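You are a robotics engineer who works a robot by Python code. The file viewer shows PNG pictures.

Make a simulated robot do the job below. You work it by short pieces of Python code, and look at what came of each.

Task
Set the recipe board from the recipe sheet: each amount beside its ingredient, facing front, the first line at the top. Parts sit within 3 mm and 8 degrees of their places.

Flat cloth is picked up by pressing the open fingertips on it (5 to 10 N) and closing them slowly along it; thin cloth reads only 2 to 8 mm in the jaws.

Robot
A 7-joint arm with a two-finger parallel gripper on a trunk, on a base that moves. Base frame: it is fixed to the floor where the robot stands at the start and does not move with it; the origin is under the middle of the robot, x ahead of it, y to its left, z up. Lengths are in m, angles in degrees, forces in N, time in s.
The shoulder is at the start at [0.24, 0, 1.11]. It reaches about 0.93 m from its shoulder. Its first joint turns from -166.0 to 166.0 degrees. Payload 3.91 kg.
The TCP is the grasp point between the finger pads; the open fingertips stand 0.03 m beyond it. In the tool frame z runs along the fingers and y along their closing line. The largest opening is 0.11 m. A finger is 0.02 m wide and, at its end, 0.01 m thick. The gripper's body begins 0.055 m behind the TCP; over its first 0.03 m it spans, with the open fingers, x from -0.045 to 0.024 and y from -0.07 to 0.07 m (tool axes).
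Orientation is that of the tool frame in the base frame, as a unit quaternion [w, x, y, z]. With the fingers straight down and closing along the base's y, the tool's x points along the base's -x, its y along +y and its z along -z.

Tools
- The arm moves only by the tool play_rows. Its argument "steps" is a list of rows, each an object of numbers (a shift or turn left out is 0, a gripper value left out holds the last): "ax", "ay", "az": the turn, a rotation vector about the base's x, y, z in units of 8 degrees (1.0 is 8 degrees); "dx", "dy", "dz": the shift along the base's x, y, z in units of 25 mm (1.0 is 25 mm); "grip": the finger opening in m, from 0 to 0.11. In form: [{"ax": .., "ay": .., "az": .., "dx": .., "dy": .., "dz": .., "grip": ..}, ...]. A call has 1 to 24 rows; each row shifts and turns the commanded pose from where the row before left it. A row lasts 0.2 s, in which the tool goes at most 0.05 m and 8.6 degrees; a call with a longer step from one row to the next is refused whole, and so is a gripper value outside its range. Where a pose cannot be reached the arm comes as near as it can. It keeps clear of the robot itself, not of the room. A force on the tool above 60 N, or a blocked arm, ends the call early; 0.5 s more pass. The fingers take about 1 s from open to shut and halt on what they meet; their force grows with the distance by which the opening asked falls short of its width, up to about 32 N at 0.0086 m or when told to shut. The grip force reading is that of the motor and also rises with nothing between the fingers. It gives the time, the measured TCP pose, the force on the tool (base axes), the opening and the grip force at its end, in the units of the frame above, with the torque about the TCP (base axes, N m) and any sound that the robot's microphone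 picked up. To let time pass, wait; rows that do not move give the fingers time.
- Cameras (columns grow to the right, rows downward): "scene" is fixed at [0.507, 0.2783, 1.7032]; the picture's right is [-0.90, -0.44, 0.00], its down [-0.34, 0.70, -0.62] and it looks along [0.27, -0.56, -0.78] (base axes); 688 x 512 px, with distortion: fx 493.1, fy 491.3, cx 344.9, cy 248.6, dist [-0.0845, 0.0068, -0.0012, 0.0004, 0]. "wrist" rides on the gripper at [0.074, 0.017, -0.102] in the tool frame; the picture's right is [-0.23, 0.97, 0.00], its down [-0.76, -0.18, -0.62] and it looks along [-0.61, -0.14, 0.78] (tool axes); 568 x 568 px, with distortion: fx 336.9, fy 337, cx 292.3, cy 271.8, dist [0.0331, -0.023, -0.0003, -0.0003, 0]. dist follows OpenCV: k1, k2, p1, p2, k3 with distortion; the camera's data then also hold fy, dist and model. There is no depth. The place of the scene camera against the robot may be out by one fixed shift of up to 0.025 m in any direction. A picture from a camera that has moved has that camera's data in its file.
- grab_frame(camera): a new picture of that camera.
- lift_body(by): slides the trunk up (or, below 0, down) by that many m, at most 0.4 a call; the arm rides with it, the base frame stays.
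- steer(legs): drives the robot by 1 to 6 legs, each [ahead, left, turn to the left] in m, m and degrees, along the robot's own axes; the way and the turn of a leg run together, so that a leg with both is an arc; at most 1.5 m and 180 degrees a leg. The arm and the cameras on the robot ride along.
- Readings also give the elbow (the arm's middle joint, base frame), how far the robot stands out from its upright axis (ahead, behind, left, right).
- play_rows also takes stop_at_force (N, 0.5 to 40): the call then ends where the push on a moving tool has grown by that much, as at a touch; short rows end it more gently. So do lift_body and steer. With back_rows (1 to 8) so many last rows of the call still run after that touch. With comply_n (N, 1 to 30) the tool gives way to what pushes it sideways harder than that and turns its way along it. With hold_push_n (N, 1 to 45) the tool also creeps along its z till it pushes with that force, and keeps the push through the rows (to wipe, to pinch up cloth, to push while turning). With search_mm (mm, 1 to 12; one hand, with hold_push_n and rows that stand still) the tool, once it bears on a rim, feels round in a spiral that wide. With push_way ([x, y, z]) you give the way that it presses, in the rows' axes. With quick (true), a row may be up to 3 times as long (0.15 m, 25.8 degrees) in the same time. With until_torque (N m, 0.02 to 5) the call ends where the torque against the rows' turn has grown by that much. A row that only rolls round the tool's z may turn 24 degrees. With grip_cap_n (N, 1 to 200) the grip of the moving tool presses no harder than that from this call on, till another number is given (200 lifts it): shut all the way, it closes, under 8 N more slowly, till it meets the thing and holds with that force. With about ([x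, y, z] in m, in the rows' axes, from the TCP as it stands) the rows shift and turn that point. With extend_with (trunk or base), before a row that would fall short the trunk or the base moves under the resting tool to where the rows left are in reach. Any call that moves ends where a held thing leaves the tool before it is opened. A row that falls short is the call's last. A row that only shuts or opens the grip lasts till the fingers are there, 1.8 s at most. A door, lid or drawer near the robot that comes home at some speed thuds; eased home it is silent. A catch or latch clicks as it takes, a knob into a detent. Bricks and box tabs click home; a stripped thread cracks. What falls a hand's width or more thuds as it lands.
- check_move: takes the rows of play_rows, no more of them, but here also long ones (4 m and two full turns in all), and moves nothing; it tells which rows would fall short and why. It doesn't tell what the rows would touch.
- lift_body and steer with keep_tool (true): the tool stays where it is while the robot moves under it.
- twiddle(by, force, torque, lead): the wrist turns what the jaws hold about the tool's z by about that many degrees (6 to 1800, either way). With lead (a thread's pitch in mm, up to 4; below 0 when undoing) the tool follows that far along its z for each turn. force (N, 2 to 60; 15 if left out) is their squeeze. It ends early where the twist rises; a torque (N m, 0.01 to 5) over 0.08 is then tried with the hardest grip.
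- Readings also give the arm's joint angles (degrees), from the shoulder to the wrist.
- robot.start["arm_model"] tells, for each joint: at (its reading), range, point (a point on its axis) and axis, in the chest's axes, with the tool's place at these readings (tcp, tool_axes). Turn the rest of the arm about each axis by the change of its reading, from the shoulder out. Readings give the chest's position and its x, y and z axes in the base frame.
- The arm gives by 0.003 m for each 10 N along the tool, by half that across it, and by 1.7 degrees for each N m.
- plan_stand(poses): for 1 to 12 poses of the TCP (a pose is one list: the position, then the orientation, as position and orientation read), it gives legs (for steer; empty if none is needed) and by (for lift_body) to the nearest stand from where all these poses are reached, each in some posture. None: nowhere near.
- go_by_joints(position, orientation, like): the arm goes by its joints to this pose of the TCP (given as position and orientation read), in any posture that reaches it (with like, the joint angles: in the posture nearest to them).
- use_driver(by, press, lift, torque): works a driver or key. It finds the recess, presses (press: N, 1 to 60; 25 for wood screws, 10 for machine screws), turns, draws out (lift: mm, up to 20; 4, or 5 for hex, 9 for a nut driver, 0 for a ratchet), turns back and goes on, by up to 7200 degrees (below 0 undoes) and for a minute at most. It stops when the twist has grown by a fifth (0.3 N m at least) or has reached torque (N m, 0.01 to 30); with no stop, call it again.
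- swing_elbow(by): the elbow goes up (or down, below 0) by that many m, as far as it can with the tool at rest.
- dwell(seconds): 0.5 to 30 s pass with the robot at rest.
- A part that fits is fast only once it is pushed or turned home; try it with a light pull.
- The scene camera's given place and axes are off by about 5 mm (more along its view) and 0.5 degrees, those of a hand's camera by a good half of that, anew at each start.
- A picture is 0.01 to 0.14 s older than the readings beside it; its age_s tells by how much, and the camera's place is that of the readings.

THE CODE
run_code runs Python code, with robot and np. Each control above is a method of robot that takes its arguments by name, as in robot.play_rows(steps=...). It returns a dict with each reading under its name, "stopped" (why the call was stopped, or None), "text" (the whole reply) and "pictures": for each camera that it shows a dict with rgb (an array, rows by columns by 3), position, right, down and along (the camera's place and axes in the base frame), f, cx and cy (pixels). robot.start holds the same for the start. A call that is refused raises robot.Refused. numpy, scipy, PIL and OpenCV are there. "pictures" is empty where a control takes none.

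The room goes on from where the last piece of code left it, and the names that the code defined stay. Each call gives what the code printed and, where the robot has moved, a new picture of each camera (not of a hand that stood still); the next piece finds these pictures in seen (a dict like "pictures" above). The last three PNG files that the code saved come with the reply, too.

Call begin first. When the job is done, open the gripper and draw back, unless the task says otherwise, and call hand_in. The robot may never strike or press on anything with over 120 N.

Request:
begin()

```text
The code runs in /workdir/runs/start0.
time_s: 0.0
position: [0.4781, 0.0594, 1.1661]
orientation: [0.0, 0.0, 1.0, -0.001]
wrist_force: [0.6, 0.4, 0.3]
ft_torque: [-0.02, -0.01, -0.02]
finger_gap: 0.1098
grasp_force: 0.1
joint angles: [55.9, 104.4, -44.9, 131.9, -46.8, 110.2, -89.9]
elbow: [0.4529, -0.2706, 1.2236]
trunk travel left (down, up): [-0.625, 0.057]
robot x, y, heading: [-0.0019, -0.0012, 0.1]
stands out: [0.541, 0.34, 0.34, 0.341]
chest position: [0.1398, 0.0002, 1.1106]
chest axes: [[1.0, 0.0, 0.0], [0.0, 1.0, 0.0], [0.0, 0.0, 1.0]]
at 0 s; pictures: scene, wrist
```

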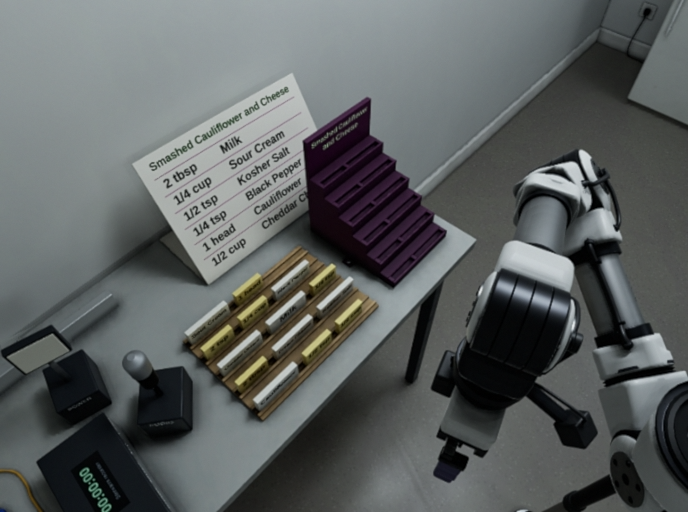

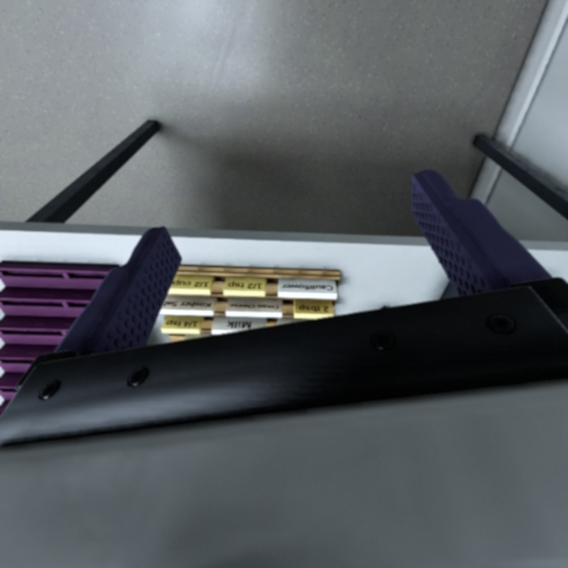

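```python
from PIL import Image
import cv2, os
print(robot.start.keys())
print(robot.start['text'])
print(robot.start['arm_model'])
for k,p in robot.start['pictures'].items():
    print(k,{a:(b if a!='rgb' else b.shape) for a,b in p.items()})
def crop(p,box,s,name):
    im=Image.fromarray(p['rgb'] if isinstance(p,dict) else p).crop(box)
    im=im.resize((int(im.width*s),int(im.height*s)),Image.BICUBIC)
    im.save(name)
P=robot.start['pictures']
crop(P['scene'],(120,60,470,320),3.5,'a.png')
crop(P['scene'],(170,230,400,430),5,'b.png')
crop(P['wrist'],(0,220,380,420),3.5,'c.png')
print(os.getcwd(),os.listdir('.'))
```

```text
dict_keys(['stopped', 'text', 'time_s', 'position', 'orientation', 'wrist_force', 'ft_torque', 'finger_gap', 'grasp_force', 'joint angles', 'elbow', 'trunk travel left (down, up)', 'robot x, y, heading', 'stands out', 'chest position', 'chest axes', 'pictures', 'arm_model'])
time_s: 0.0
position: [0.4781, 0.0594, 1.1661]
orientation: [0.0, 0.0, 1.0, -0.001]
wrist_force: [0.6, 0.4, 0.3]
ft_torque: [-0.02, -0.01, -0.02]
finger_gap: 0.1098
grasp_force: 0.1
joint angles: [55.9, 104.4, -44.9, 131.9, -46.8, 110.2, -89.9]
elbow: [0.4529, -0.2706, 1.2236]
trunk travel left (down, up): [-0.625, 0.057]
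robot x, y, heading: [-0.0019, -0.0012, 0.1]
stands out: [0.541, 0.34, 0.34, 0.341]
chest position: [0.1398, 0.0002, 1.1106]
chest axes: [[1.0, 0.0, 0.0], [0.0, 1.0, 0.0], [0.0, 0.0, 1.0]]
{'at': [55.91, 104.37, -44.9, 131.94, -46.76, 110.16, -89.9], 'range': [[-164.0, 164.0], [-66.0, 124.0], [-147.0, 147.0], [2.0, 147.0], [-164.0, 164.0], [-115.0, 115.0], [-172.0, 172.0]], 'point': [[0.1, 0.0, 0.1], [0.1, 0.0, 0.0], [0.1586, -0.0866, 0.0268], [0.3126, -0.2697, 0.1135], [0.3382, -0.1698, 0.1759], [0.3378, 0.06, 0.2603], [0.3378, 0.06, 0.1903]], 'axis': [[0.0, 0.0, -1.0], [-0.8281, -0.5606, 0.0], [0.543, -0.8022, 0.2481], [-0.6848, -0.252, 0.6838], [-0.0014, 0.9387, 0.3446], [-1.0, -0.0015, -0.0001], [0.0001, -0.0001, -1.0]], 'slides': [False, False, False, False, False, False, False], 'tcp': [0.3378, 0.0599, 0.0553], 'tool_axes': [[-1.0, 0.0002, -0.0001], [0.0002, 1.0, -0.0001], [0.0001, -0.0001, -1.0]]}
scene {'position': array([0.507 , 0.2783, 1.7032]), 'right': array([-0.8989, -0.4381,  0.    ]), 'down': array([-0.3424,  0.7027, -0.6237]), 'along': array([ 0.2732, -0.5606, -0.7817]), 'f': 493.1, 'cx': 344.9, 'cy': 248.6, 'fy': 491.3, 'dist': array([-0.0845,  0.0068, -0.0012,  0.0004,  0.    ]), 'model': 'radial', 'age_s': 0.114, 'rgb': (512, 688, 3)}
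wrist {'position': array([0.4051, 0.0778, 1.267 ]), 'right': array([2.275e-01, 9.738e-01, 2.000e-04]), 'down': array([ 0.7606, -0.1778,  0.6244]), 'along': array([ 0.608 , -0.1419, -0.7811]), 'f': 336.9, 'cx': 292.3, 'cy': 271.8, 'fy': 337.0, 'dist': array([ 0.0331, -0.023 , -0.0003, -0.0003,  0.    ]), 'model': 'radial', 'age_s': 0.041, 'rgb': (568, 568, 3)}
/workdir/runs/start0 ['now.json', '.link', '.new', 'a.png', '.mark', 'c.png', '.shown', 'printed.txt', 'pics', 'b.png']
at 0 s; pictures: a.png, b.png, c.png
```

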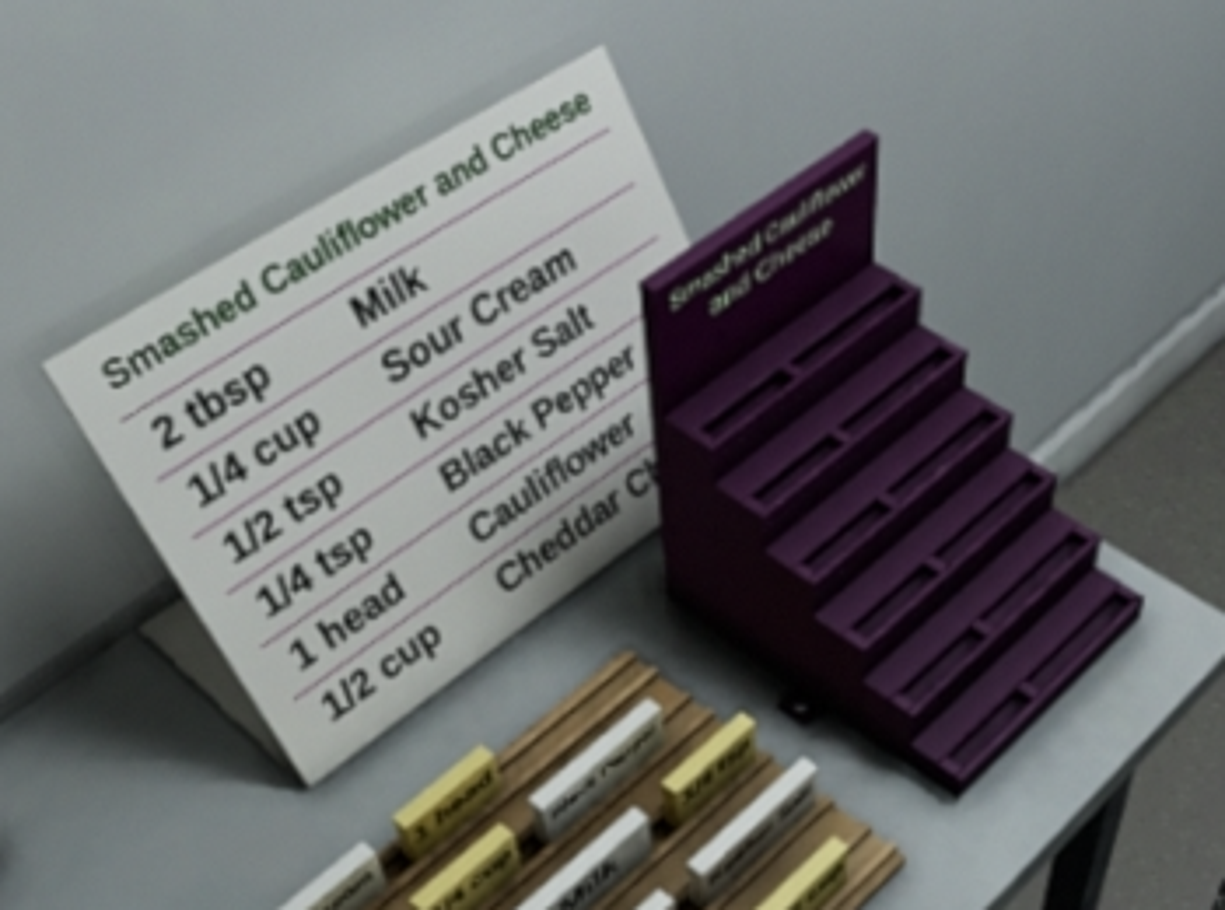

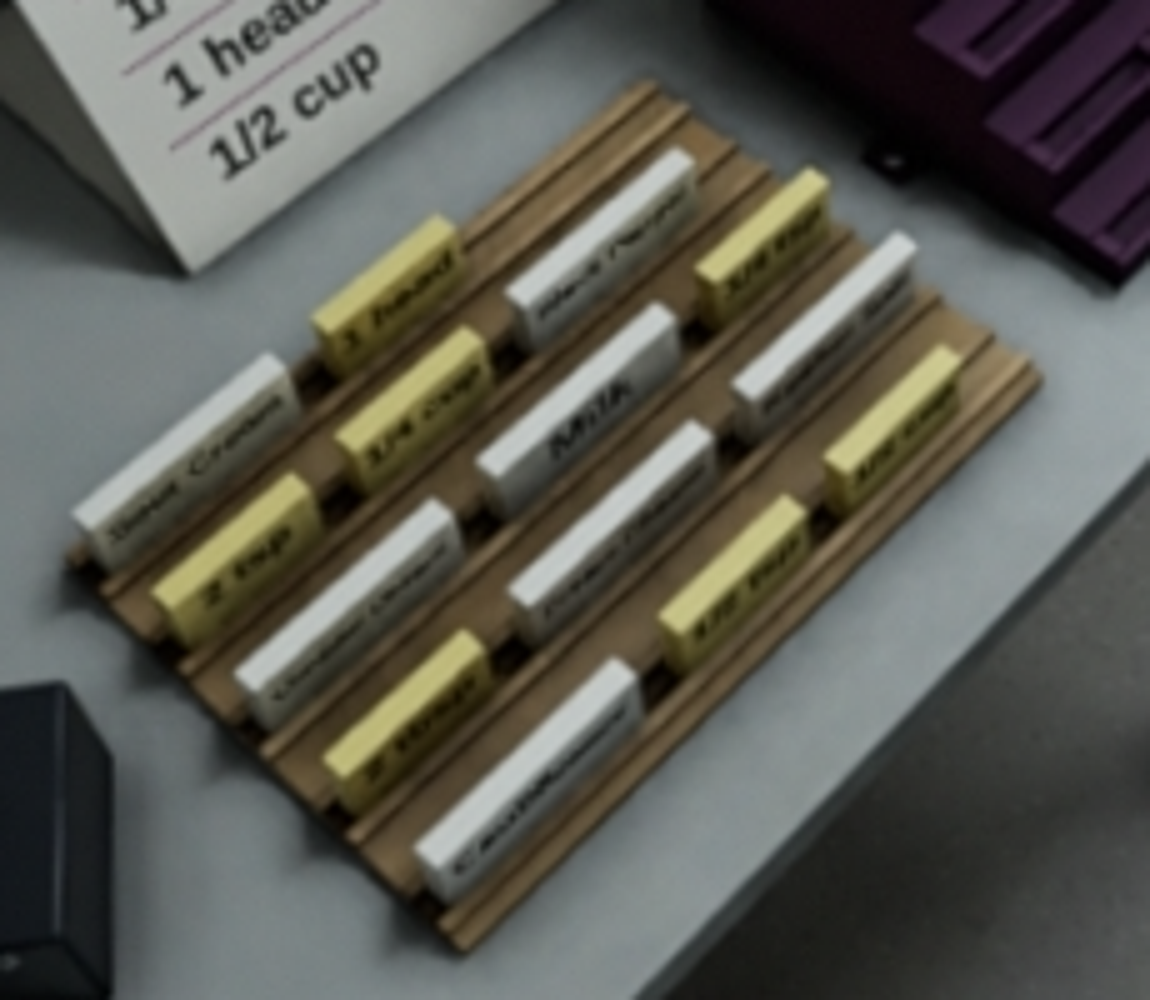

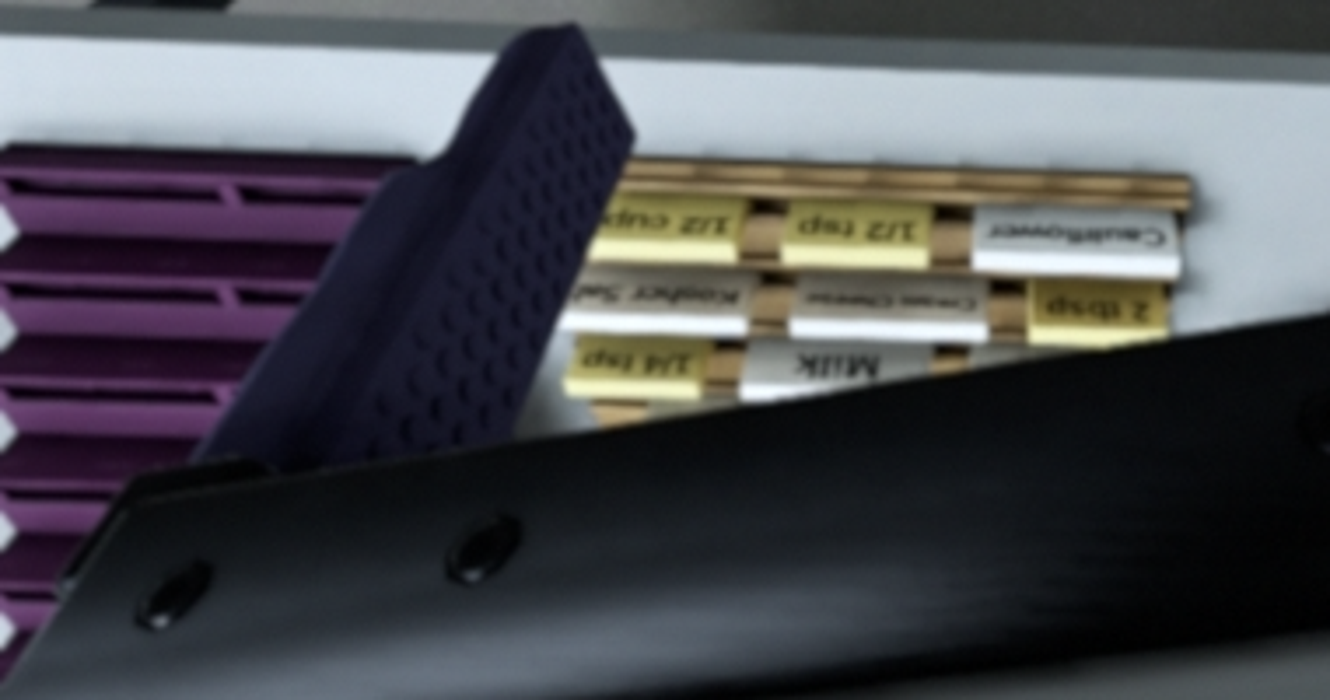

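```python
from scipy.spatial.transform import Rotation as Rot
from scipy.optimize import least_squares
np.set_printoptions(precision=4,suppress=True,linewidth=160)
def Kof(p): return np.array([[p['f'],0,p['cx']],[0,p['fy'],p['cy']],[0,0,1.]])
def Rof(p):
    R=np.array([p['right'],p['down'],p['along']]).T
    u,s,vt=np.linalg.svd(R); return u@vt
def ray(p,uv):
    n=cv2.undistortPoints(np.array([[uv]],float),Kof(p),np.array(p['dist']))[0,0]
    d=Rof(p)@np.array([n[0],n[1],1.]); return np.array(p['position']),d/np.linalg.norm(d)
def proj(p,X):
    X=np.atleast_2d(np.array(X,float)); Y=(X-p['position'])@Rof(p)
    return cv2.projectPoints(Y,np.zeros(3),np.zeros(3),Kof(p),np.array(p['dist']))[0][:,0]
def onz(p,uv,z):
    o,d=ray(p,uv); return o+d*(z-o[2])/d[2]
def tri(obs):
    A=np.zeros((3,3));b=np.zeros(3)
    for p,uv in obs:
        o,d=ray(p,uv);M=np.eye(3)-np.outer(d,d);A+=M;b+=M@o
    X=np.linalg.solve(A,b)
    return X,[np.round(proj(p,X)[0]-uv,1) for p,uv in obs]
S=P['scene'];W=P['wrist']
def sb(u,v): return (170+u/5-.5,230+v/5-.5)
def sa(u,v): return (120+u/3.5-.5,60+v/3.5-.5)
def wc(u,v): return (u/3.5-.5,220+v/3.5-.5)
print('rack corner',tri([(S,sb(462,940)),(W,wc(1190,180))]))
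print('cauli top front left',tri([(S,sb(438,866)),(W,wc(1180,255))]))
print('board front right top',tri([(S,sa(1142,598)),(W,wc(5,168))]))
print('board divider',tri([(S,sa(1025,692)),(W,wc(230,192))]))
print('board divider2',tri([(S,sa(980,632)),(W,wc(228,297))]))
print('board divider3',tri([(S,sa(935,567)),(W,wc(226,395))]))
```

```text
rack corner (array([0.7771, 0.0698, 0.8154]), [array([-0.2,  3.3]), array([-2.6,  2.3])])
cauli top front left (array([0.787 , 0.0597, 0.8559]), [array([-0.3,  2.9]), array([-2.4,  1.9])])
board front right top (array([ 0.6337, -0.5011,  0.8117]), [array([-5.1,  3.5]), array([-11.4,  -0.2])])
board divider (array([ 0.6711, -0.3916,  0.8177]), [array([-2.9,  2.6]), array([-6.1,  0.5])])
board divider2 (array([ 0.7081, -0.3982,  0.8523]), [array([-2.8,  2.4]), array([-5.9,  0.7])])
board divider3 (array([ 0.7488, -0.4152,  0.8768]), [array([-3. ,  2.7]), array([-6.4,  1. ])])
at 0 s; pictures: none, as the robot has not moved
```

```python
import pickle,time
last=robot.start
def q2R(q): return Rot.from_quat([q[1],q[2],q[3],q[0]]).as_matrix()
def R2q(R):
    q=Rot.from_matrix(R).as_quat(); return [float(q[3]),float(q[0]),float(q[1]),float(q[2])]
def pose(): return np.array(last['position']),q2R(last['orientation'])
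def show(r):
    print('t',r['time_s'],'pos',r['position'],'F',r['wrist_force'],'gap',r['finger_gap'],'gf',r['grasp_force'],'J',r['joint angles'],'elb',r['elbow'],'chest',r['chest position'],'stopped',r['stopped'])
def mkrows(p0,R0,p1,R1,step=0.03,astep=6,grip=None,nmin=1):
    dp=np.array(p1)-p0; rv=np.degrees(Rot.from_matrix(R1@R0.T).as_rotvec())
    n=int(max(nmin,np.ceil(np.linalg.norm(dp)/step),np.ceil(np.linalg.norm(rv)/astep)))
    row=dict(dx=float(dp[0]/n/.025),dy=float(dp[1]/n/.025),dz=float(dp[2]/n/.025),ax=float(rv[0]/n/8),ay=float(rv[1]/n/8),az=float(rv[2]/n/8))
    if grip is not None: row['grip']=float(grip)
    return [dict(row) for i in range(n)]
def play(rows,**kw):
    global last
    for i in range(0,len(rows),24):
        last=robot.play_rows(steps=rows[i:i+24],**kw)
        if last['stopped']: print('STOPPED',last['stopped']); break
    return last
def goto(p1,R1=None,step=0.03,astep=6,grip=None,v=True,**kw):
    p0,R0=pose()
    if R1 is None: R1=R0
    r=play(mkrows(p0,R0,p1,R1,step,astep,grip),**kw)
    if v:
        p,R=pose(); show(r); print('   err mm',np.round((p-p1)*1000,1),'deg',np.round(np.degrees(Rot.from_matrix(R@R1.T).as_rotvec()),2))
    return r
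def check(p1,R1):
    p0,R0=pose(); return robot.check_move(steps=mkrows(p0,R0,p1,R1,0.1,20))['text']
RD=np.diag([-1.,1,-1])
def Rz(a): return Rot.from_euler('z',a,degrees=True).as_matrix()
def Ry(a): return Rot.from_euler('y',a,degrees=True).as_matrix()
def Rx(a): return Rot.from_euler('x',a,degrees=True).as_matrix()
PICS={}
def snap(name,cam='wrist'):
    r=robot.grab_frame(camera=cam); p=dict(r['pictures'][cam]); p['tcp']=np.array(last['position']); p['Rt']=q2R(last['orientation']); p['gap']=last['finger_gap']
    PICS[name]=p; return p
T=np.array([0.70,-0.06,1.02]); R=Rz(0)@Ry(-12)@RD
print(R); print(check(T,R))
goto([0.62,-0.02,1.12],R)
goto(T,R)
p=snap('r1'); crop(p,(0,0,568,400),2.4,'a.png')
print(last['text'])
```

```text
[[-0.9781  0.      0.2079]
 [ 0.      1.      0.    ]
 [-0.2079  0.     -0.9781]]
every row is in reach
t 1.7 pos [0.6206, -0.0196, 1.1183] F [-0.2, -0.7, 0.0] gap 0.1098 gf 0.0 J [69.5, 105.0, -61.9, 124.3, -71.4, 97.6, -120.0] elb [0.3905, -0.3113, 1.216] chest [0.14, 0.0002, 1.1114] stopped None
   err mm [ 0.6  0.4 -1.7] deg [-0.02  0.29  0.23]
t 3.2 pos [0.6982, -0.059, 1.0205] F [0.6, 0.3, -0.4] gap 0.1098 gf 0.0 J [67.6, 97.2, -77.1, 117.4, -87.0, 90.2, -128.9] elb [0.4078, -0.3162, 1.1652] chest [0.1402, 0.0001, 1.1114] stopped None
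   err mm [-1.8  1.   0.5] deg [ 0.25 -0.17 -0.2 ]
time_s: 3.2
position: [0.6982, -0.059, 1.0205]
orientation: [0.106, 0.002, 0.994, 0.002]
wrist_force: [0.6, 0.3, -0.4]
ft_torque: [0.0, 0.0, 0.02]
finger_gap: 0.1098
grasp_force: 0.0
joint angles: [67.6, 97.2, -77.1, 117.4, -87.0, 90.2, -128.9]
elbow: [0.4078, -0.3162, 1.1652]
joints allow a turn about the tool's z of: [300.0, -40.0]
trunk travel left (down, up): [-0.625, 0.057]
robot x, y, heading: [-0.0019, -0.0012, 0.1]
stands out: [0.731, 0.34, 0.34, 0.384]
chest position: [0.1402, 0.0001, 1.1114]
chest axes: [[1.0, 0.0, 0.0], [0.0, 1.0, 0.0], [0.0, 0.0, 1.0]]
at 3 s; pictures: scene, wrist, a.png
```

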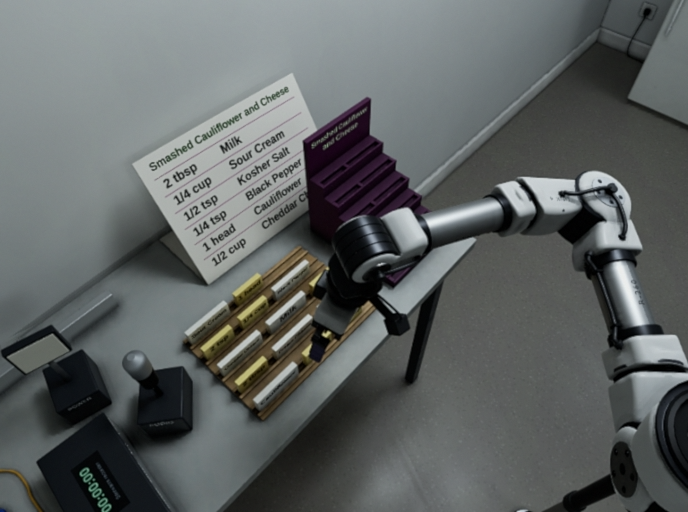

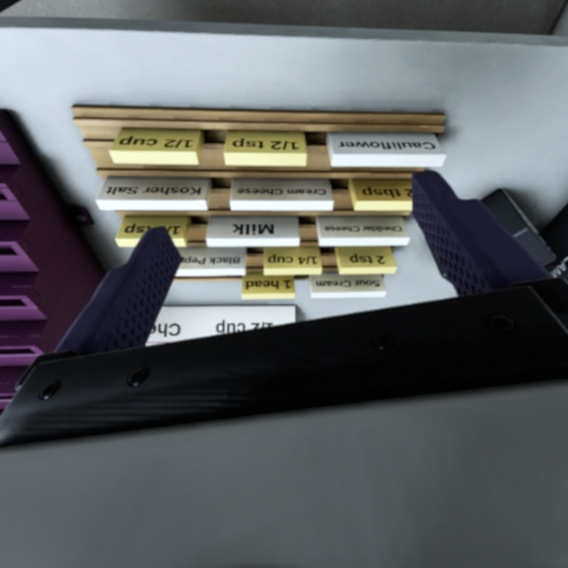

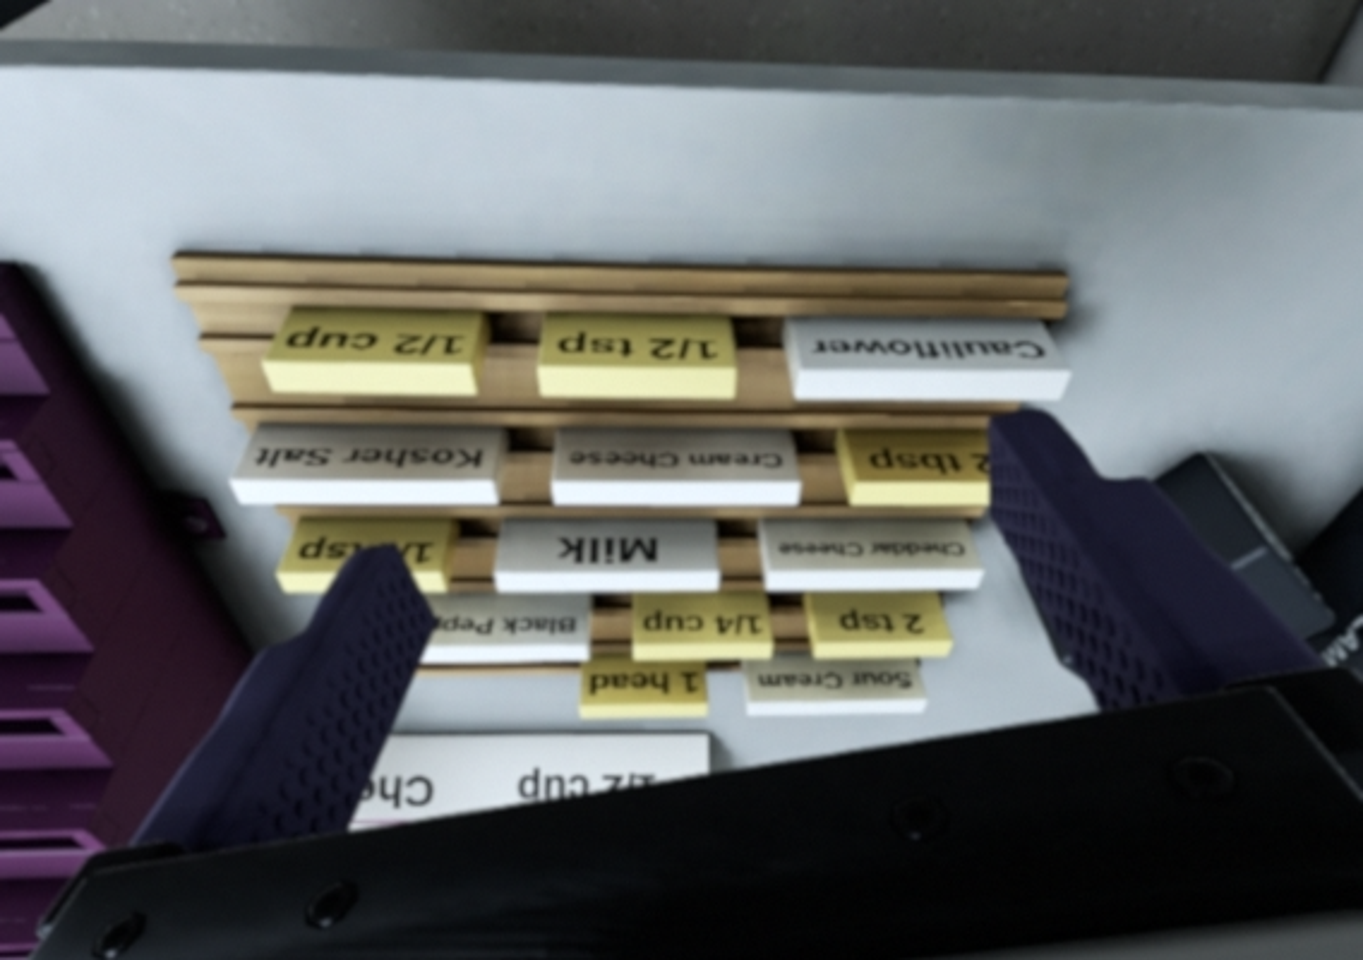

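```python
W0=dict(W); W0['tcp']=np.array(robot.start['position']); W0['Rt']=q2R(robot.start['orientation']); PICS['w0']=W0
r1=PICS['r1']
def a24(u,v): return (u/2.4-.5,v/2.4-.5)
print('rack corner',tri([(r1,a24(1068,290)),(W,wc(1190,190))]))
print('cauli top back left',tri([(r1,a24(1062,398)),(W,wc(1178,277))]))
print('1/2tsp top back left',tri([(r1,a24(735,397)),(W,wc(930,268))]))
print('1/2tsp top back r',tri([(r1,a24(542,395)),(W,wc(780,265))]))
for nm,uv in dict(sheetBL=sa(308,785),sheetBR=sa(660,530),boardBL=sa(670,598),boardFL=sa(955,797),box1=(192,425),box2=(110,405)).items(): print(nm,onz(S,uv,0.82))
goto([0.78,-0.09,1.02],RD)
p=snap('r2'); crop(p,(0,0,568,400),2.4,'a.png')
goto([0.84,-0.06,1.0],RD)
p=snap('r3'); crop(p,(0,0,568,400),2.4,'b.png')
```

```text
rack corner (array([0.7879, 0.074 , 0.8057]), [array([-0.2, -0.3]), array([0.1, 0.2])])
cauli top back left (array([0.8052, 0.0608, 0.8475]), [array([0.1, 0.2]), array([-0.1, -0.1])])
1/2tsp top back left (array([ 0.7752, -0.0561,  0.8441]), [array([0.1, 0.1]), array([-0.1, -0. ])])
1/2tsp top back r (array([ 0.7518, -0.1221,  0.851 ]), [array([-1.3, -0.4]), array([0.6, 0.2])])
sheetBL [ 1.0421 -0.135   0.82  ]
sheetBR [ 0.9483 -0.4219  0.82  ]
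boardBL [ 0.9121 -0.3697  0.82  ]
boardFL [ 0.6767 -0.3038  0.82  ]
box1 [0.8848 0.1349 0.82  ]
box2 [1.0461 0.1757 0.82  ]
t 4.2 pos [0.7817, -0.0907, 1.0198] F [-0.1, 0.3, 0.0] gap 0.1098 gf 0.1 J [55.0, 98.6, -81.9, 89.6, -81.3, 98.2, -144.5] elb [0.4706, -0.2696, 1.1685] chest [0.1401, 0.0001, 1.1114] stopped None
   err mm [ 1.7 -0.7 -0.2] deg [0.   0.23 0.34]
t 5.2 pos [0.8407, -0.0598, 0.9992] F [0.2, -0.6, 0.0] gap 0.1098 gf 0.1 J [44.3, 97.5, -85.1, 76.6, -84.1, 96.3, -146.8] elb [0.5179, -0.2276, 1.1628] chest [0.1401, -0.0, 1.1114] stopped None
   err mm [ 0.7  0.2 -0.8] deg [-0.23 -0.23 -0.34]
at 5 s; pictures: scene, wrist, a.png, b.png
```

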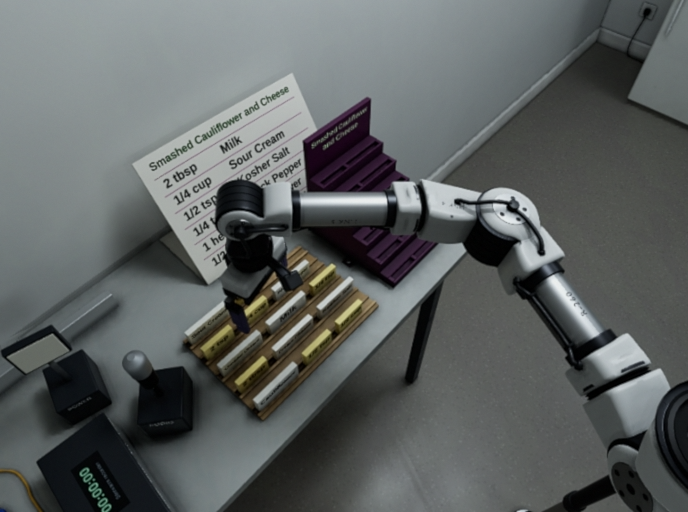

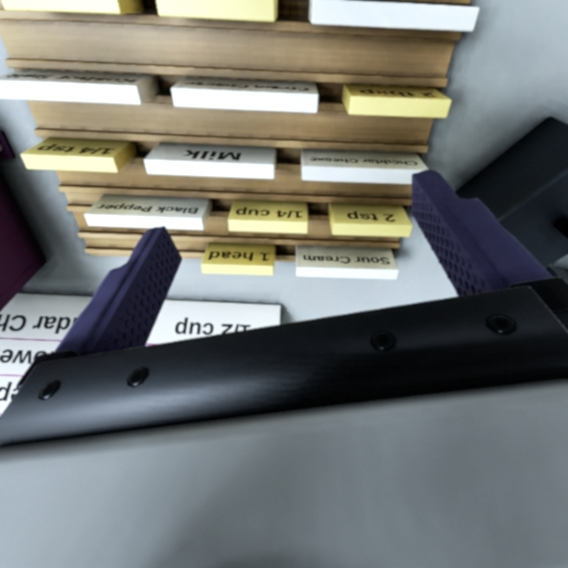

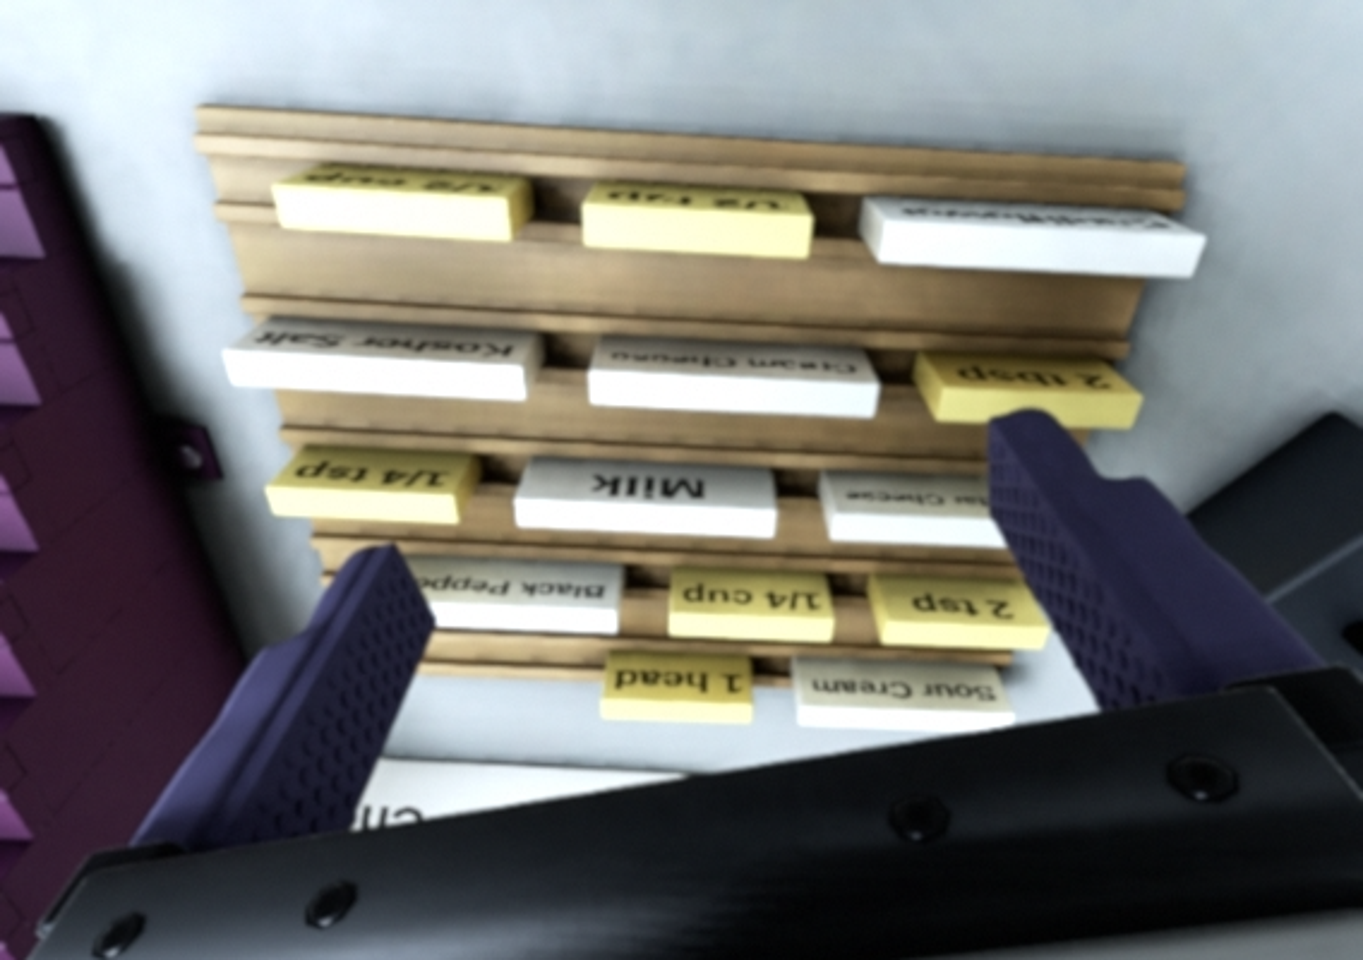

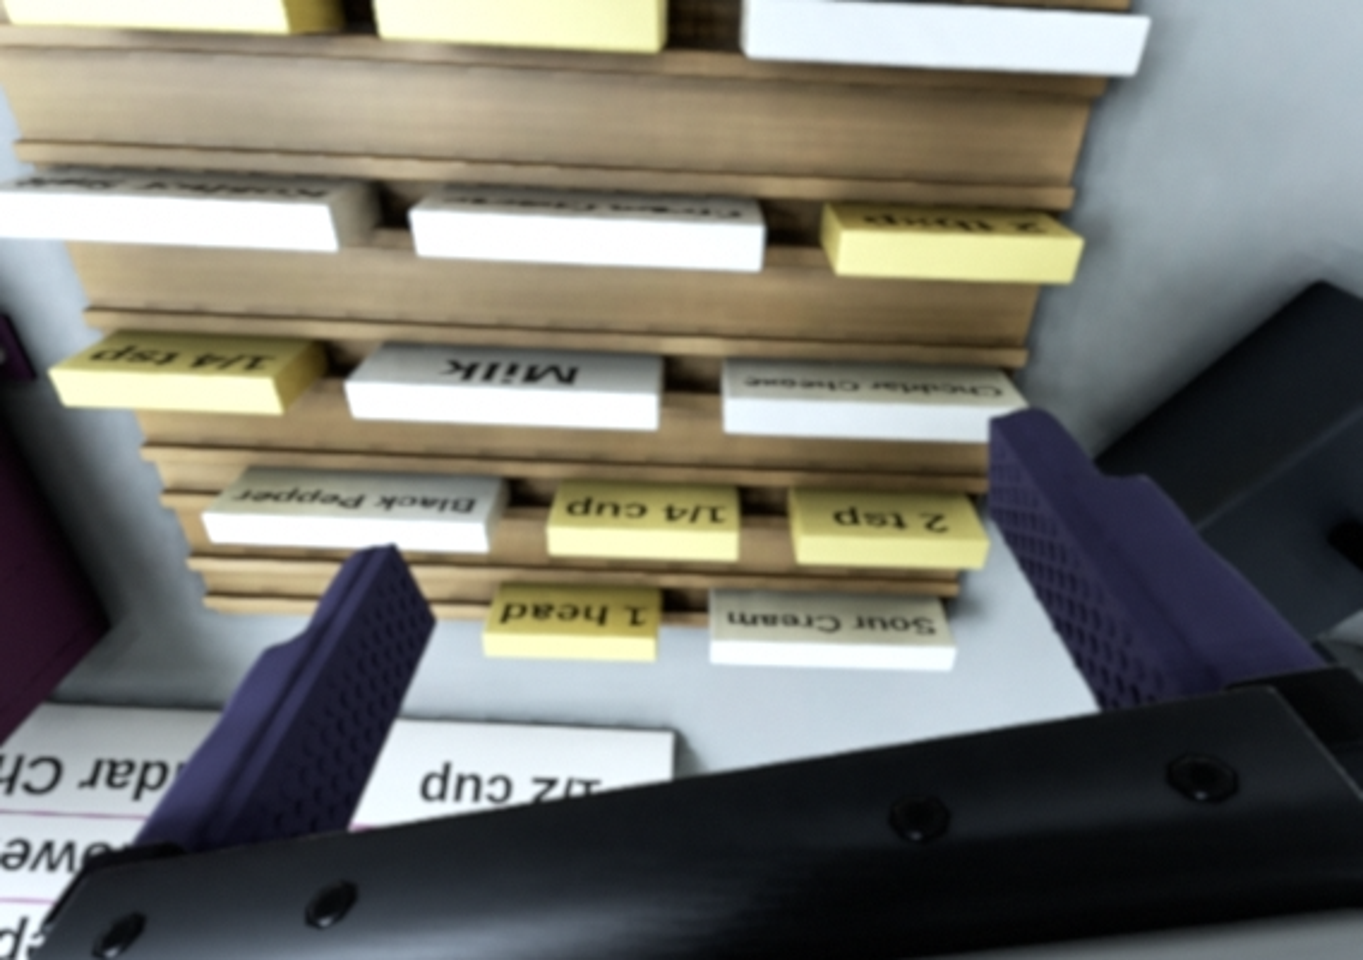

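```python
goto([0.72,-0.12,1.12],Ry(-25)@RD)
p=snap('s1'); crop(p,(0,0,568,400),2.4,'a.png')
R=Rz(-5)@Ry(-15)@RD
print(check([0.66,-0.38,1.10],R))
goto([0.66,-0.38,1.10],R)
p=snap('b1'); crop(p,(0,0,568,400),2.4,'b.png')
```

```text
t 7.0 pos [0.7201, -0.1202, 1.1194] F [0.7, 0.8, -0.1] gap 0.1098 gf 0.1 J [75.6, 101.2, -66.7, 113.4, -86.6, 87.3, -139.0] elb [0.3592, -0.3323, 1.1964] chest [0.1403, 0.0002, 1.1114] stopped None
   err mm [ 0.1 -0.2 -0.6] deg [-0.02 -0.07  0.11]
every row is in reach
t 9.2 pos [0.6576, -0.38, 1.1024] F [0.4, -0.5, 0.5] gap 0.1098 gf 0.1 J [89.1, 93.1, -64.9, 90.5, -88.2, 100.0, -172.7] elb [0.2789, -0.3557, 1.1431] chest [0.1409, 0.0004, 1.1114] stopped None
   err mm [-2.4  0.   2.4] deg [ 0.18 -0.31  0.05]
at 9 s; pictures: scene, wrist, a.png, b.png
```

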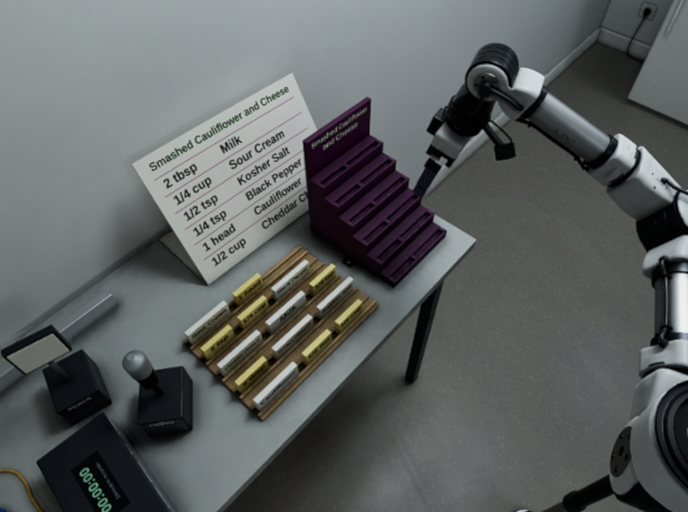

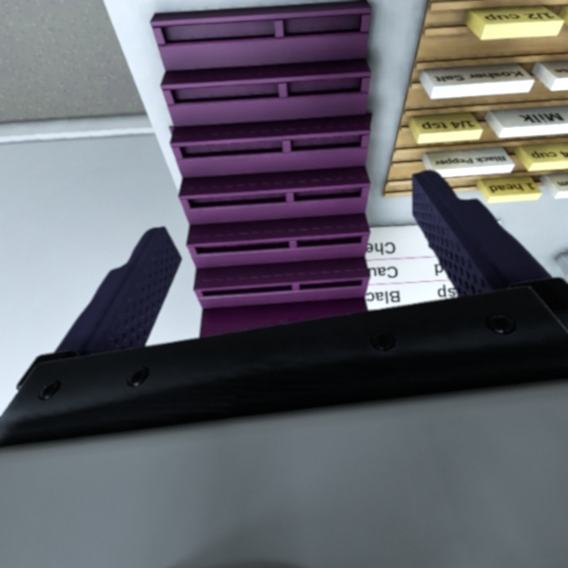

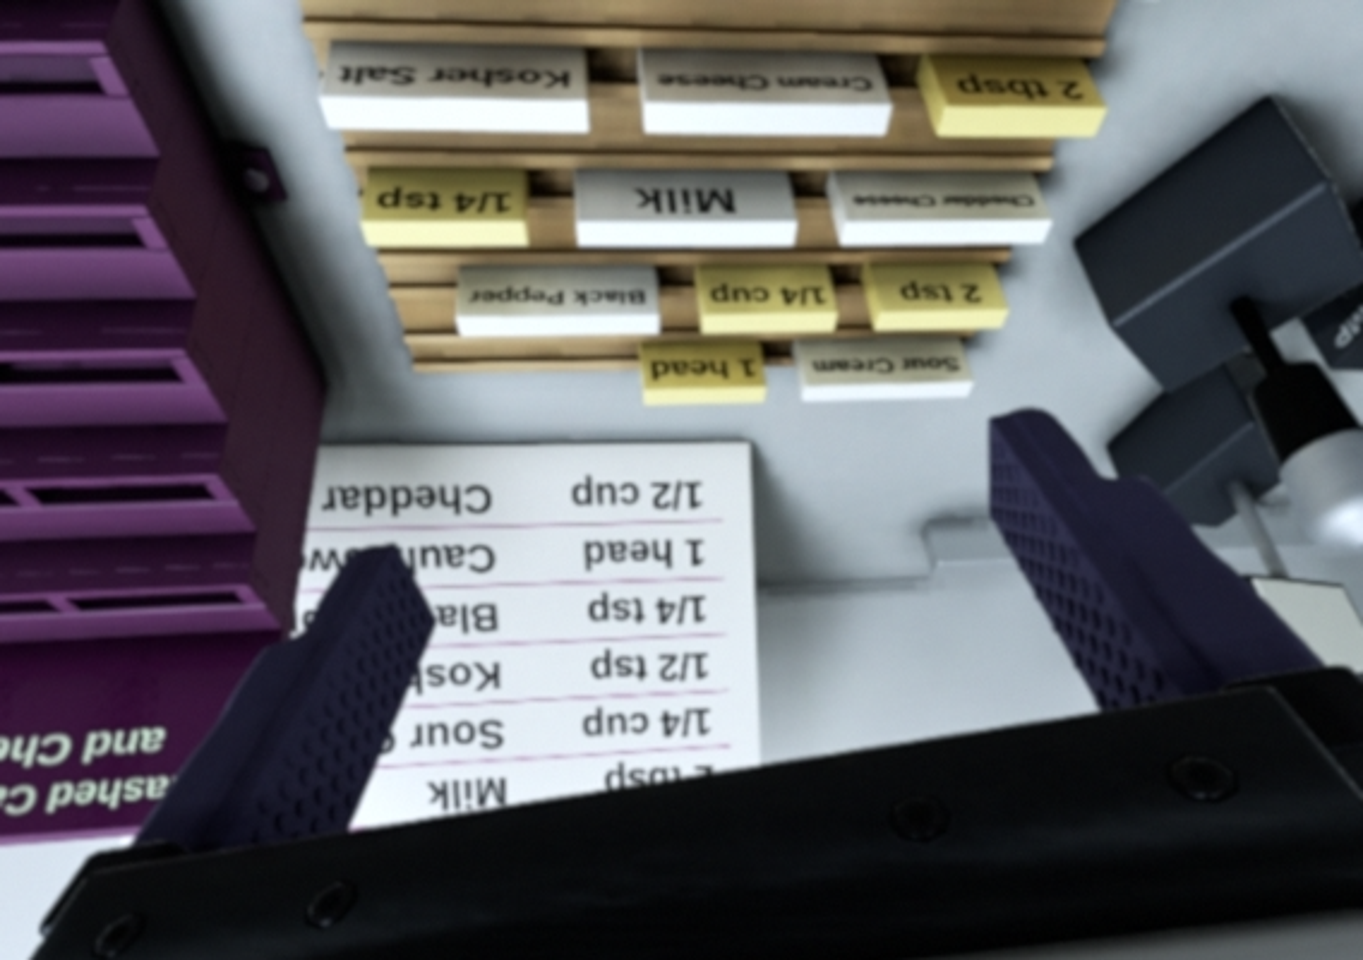

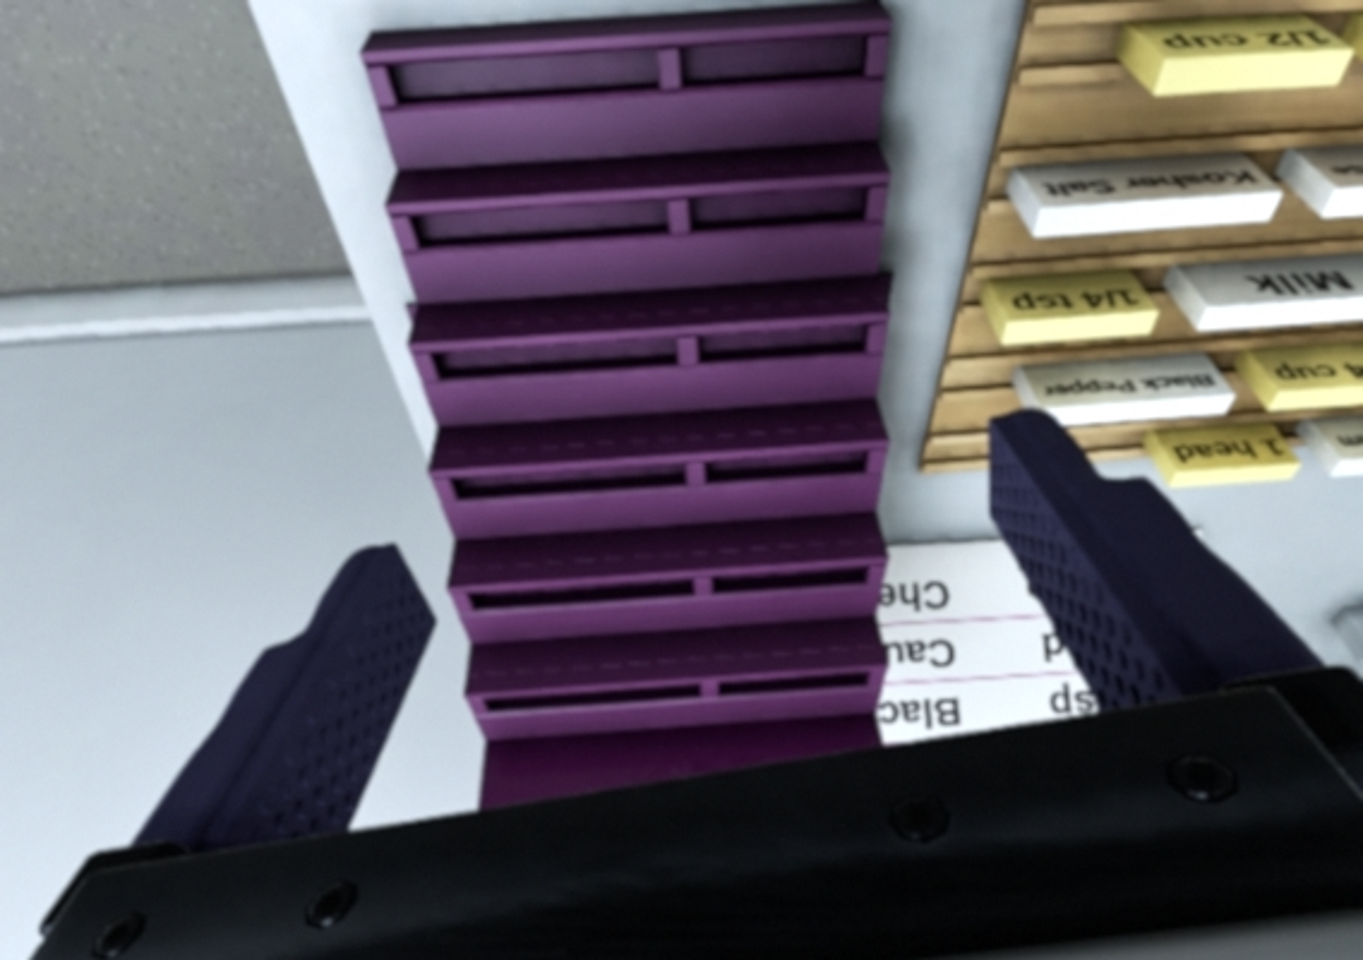

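```python
b1=PICS['b1'];s1=PICS['s1']
print('top step front left',tri([(b1,a24(886,668)),(s1,a24(250,588))]))
print('top step back left',tri([(b1,a24(876,714)),(s1,a24(283,627))]))
print('step2 front left',tri([(b1,a24(888,322)),(s1,a24(146,208))]))
print('step3 front left',tri([(b1,a24(888,440)),(s1,a24(186,350))]))
print('div0',tri([(b1,a24(670,68)),(W,wc(230,192))]))
print('div1',tri([(b1,a24(680,216)),(W,wc(228,297))]))
R=Rz(-60)@RD
goto([0.72,-0.40,1.12],R)
p=snap('b2'); crop(p,(0,0,568,400),2.4,'a.png')
R=Rz(-105)@RD
goto([0.72,-0.40,1.12],R)
p=snap('b3'); crop(p,(0,0,568,400),2.4,'b.png')
```

```text
top step front left (array([ 0.8846, -0.3547,  0.966 ]), [array([0. , 0.1]), array([-0. , -0.1])])
top step back left (array([ 0.9212, -0.3646,  0.9664]), [array([-0.1, -0.6]), array([0.1, 0.6])])
step2 front left (array([ 0.7675, -0.3217,  0.8759]), [array([-0.1, -1.9]), array([0.8, 2.1])])
step3 front left (array([ 0.8052, -0.3319,  0.9048]), [array([0., 0.]), array([-0., -0.])])
div0 (array([ 0.6746, -0.3821,  0.8165]), [array([-0.8, -1.4]), array([0.5, 0.6])])
div1 (array([ 0.713 , -0.3924,  0.8482]), [array([-0.5, -0.9]), array([0.3, 0.4])])
t 11.5 pos [0.7215, -0.4014, 1.1189] F [0.0, -0.1, -0.1] gap 0.1098 gf 0.0 J [70.4, 106.4, -80.6, 58.5, -80.2, 106.8, -128.8] elb [0.3874, -0.3133, 1.2161] chest [0.1399, 0.0002, 1.111] stopped None
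   err mm [ 1.5 -1.4 -1.1] deg [ 0.39  0.44 -0.26]
t 13.5 pos [0.7195, -0.3989, 1.1193] F [-0.4, 0.3, 0.1] gap 0.1098 gf 0.0 J [71.3, 107.6, -82.4, 60.0, -78.5, 105.3, -83.5] elb [0.3856, -0.3128, 1.2221] chest [0.1398, 0.0002, 1.1111] stopped None
   err mm [-0.5  1.1 -0.7] deg [-0.46  0.22 -0.11]
at 13 s; pictures: scene, wrist, a.png, b.png
```

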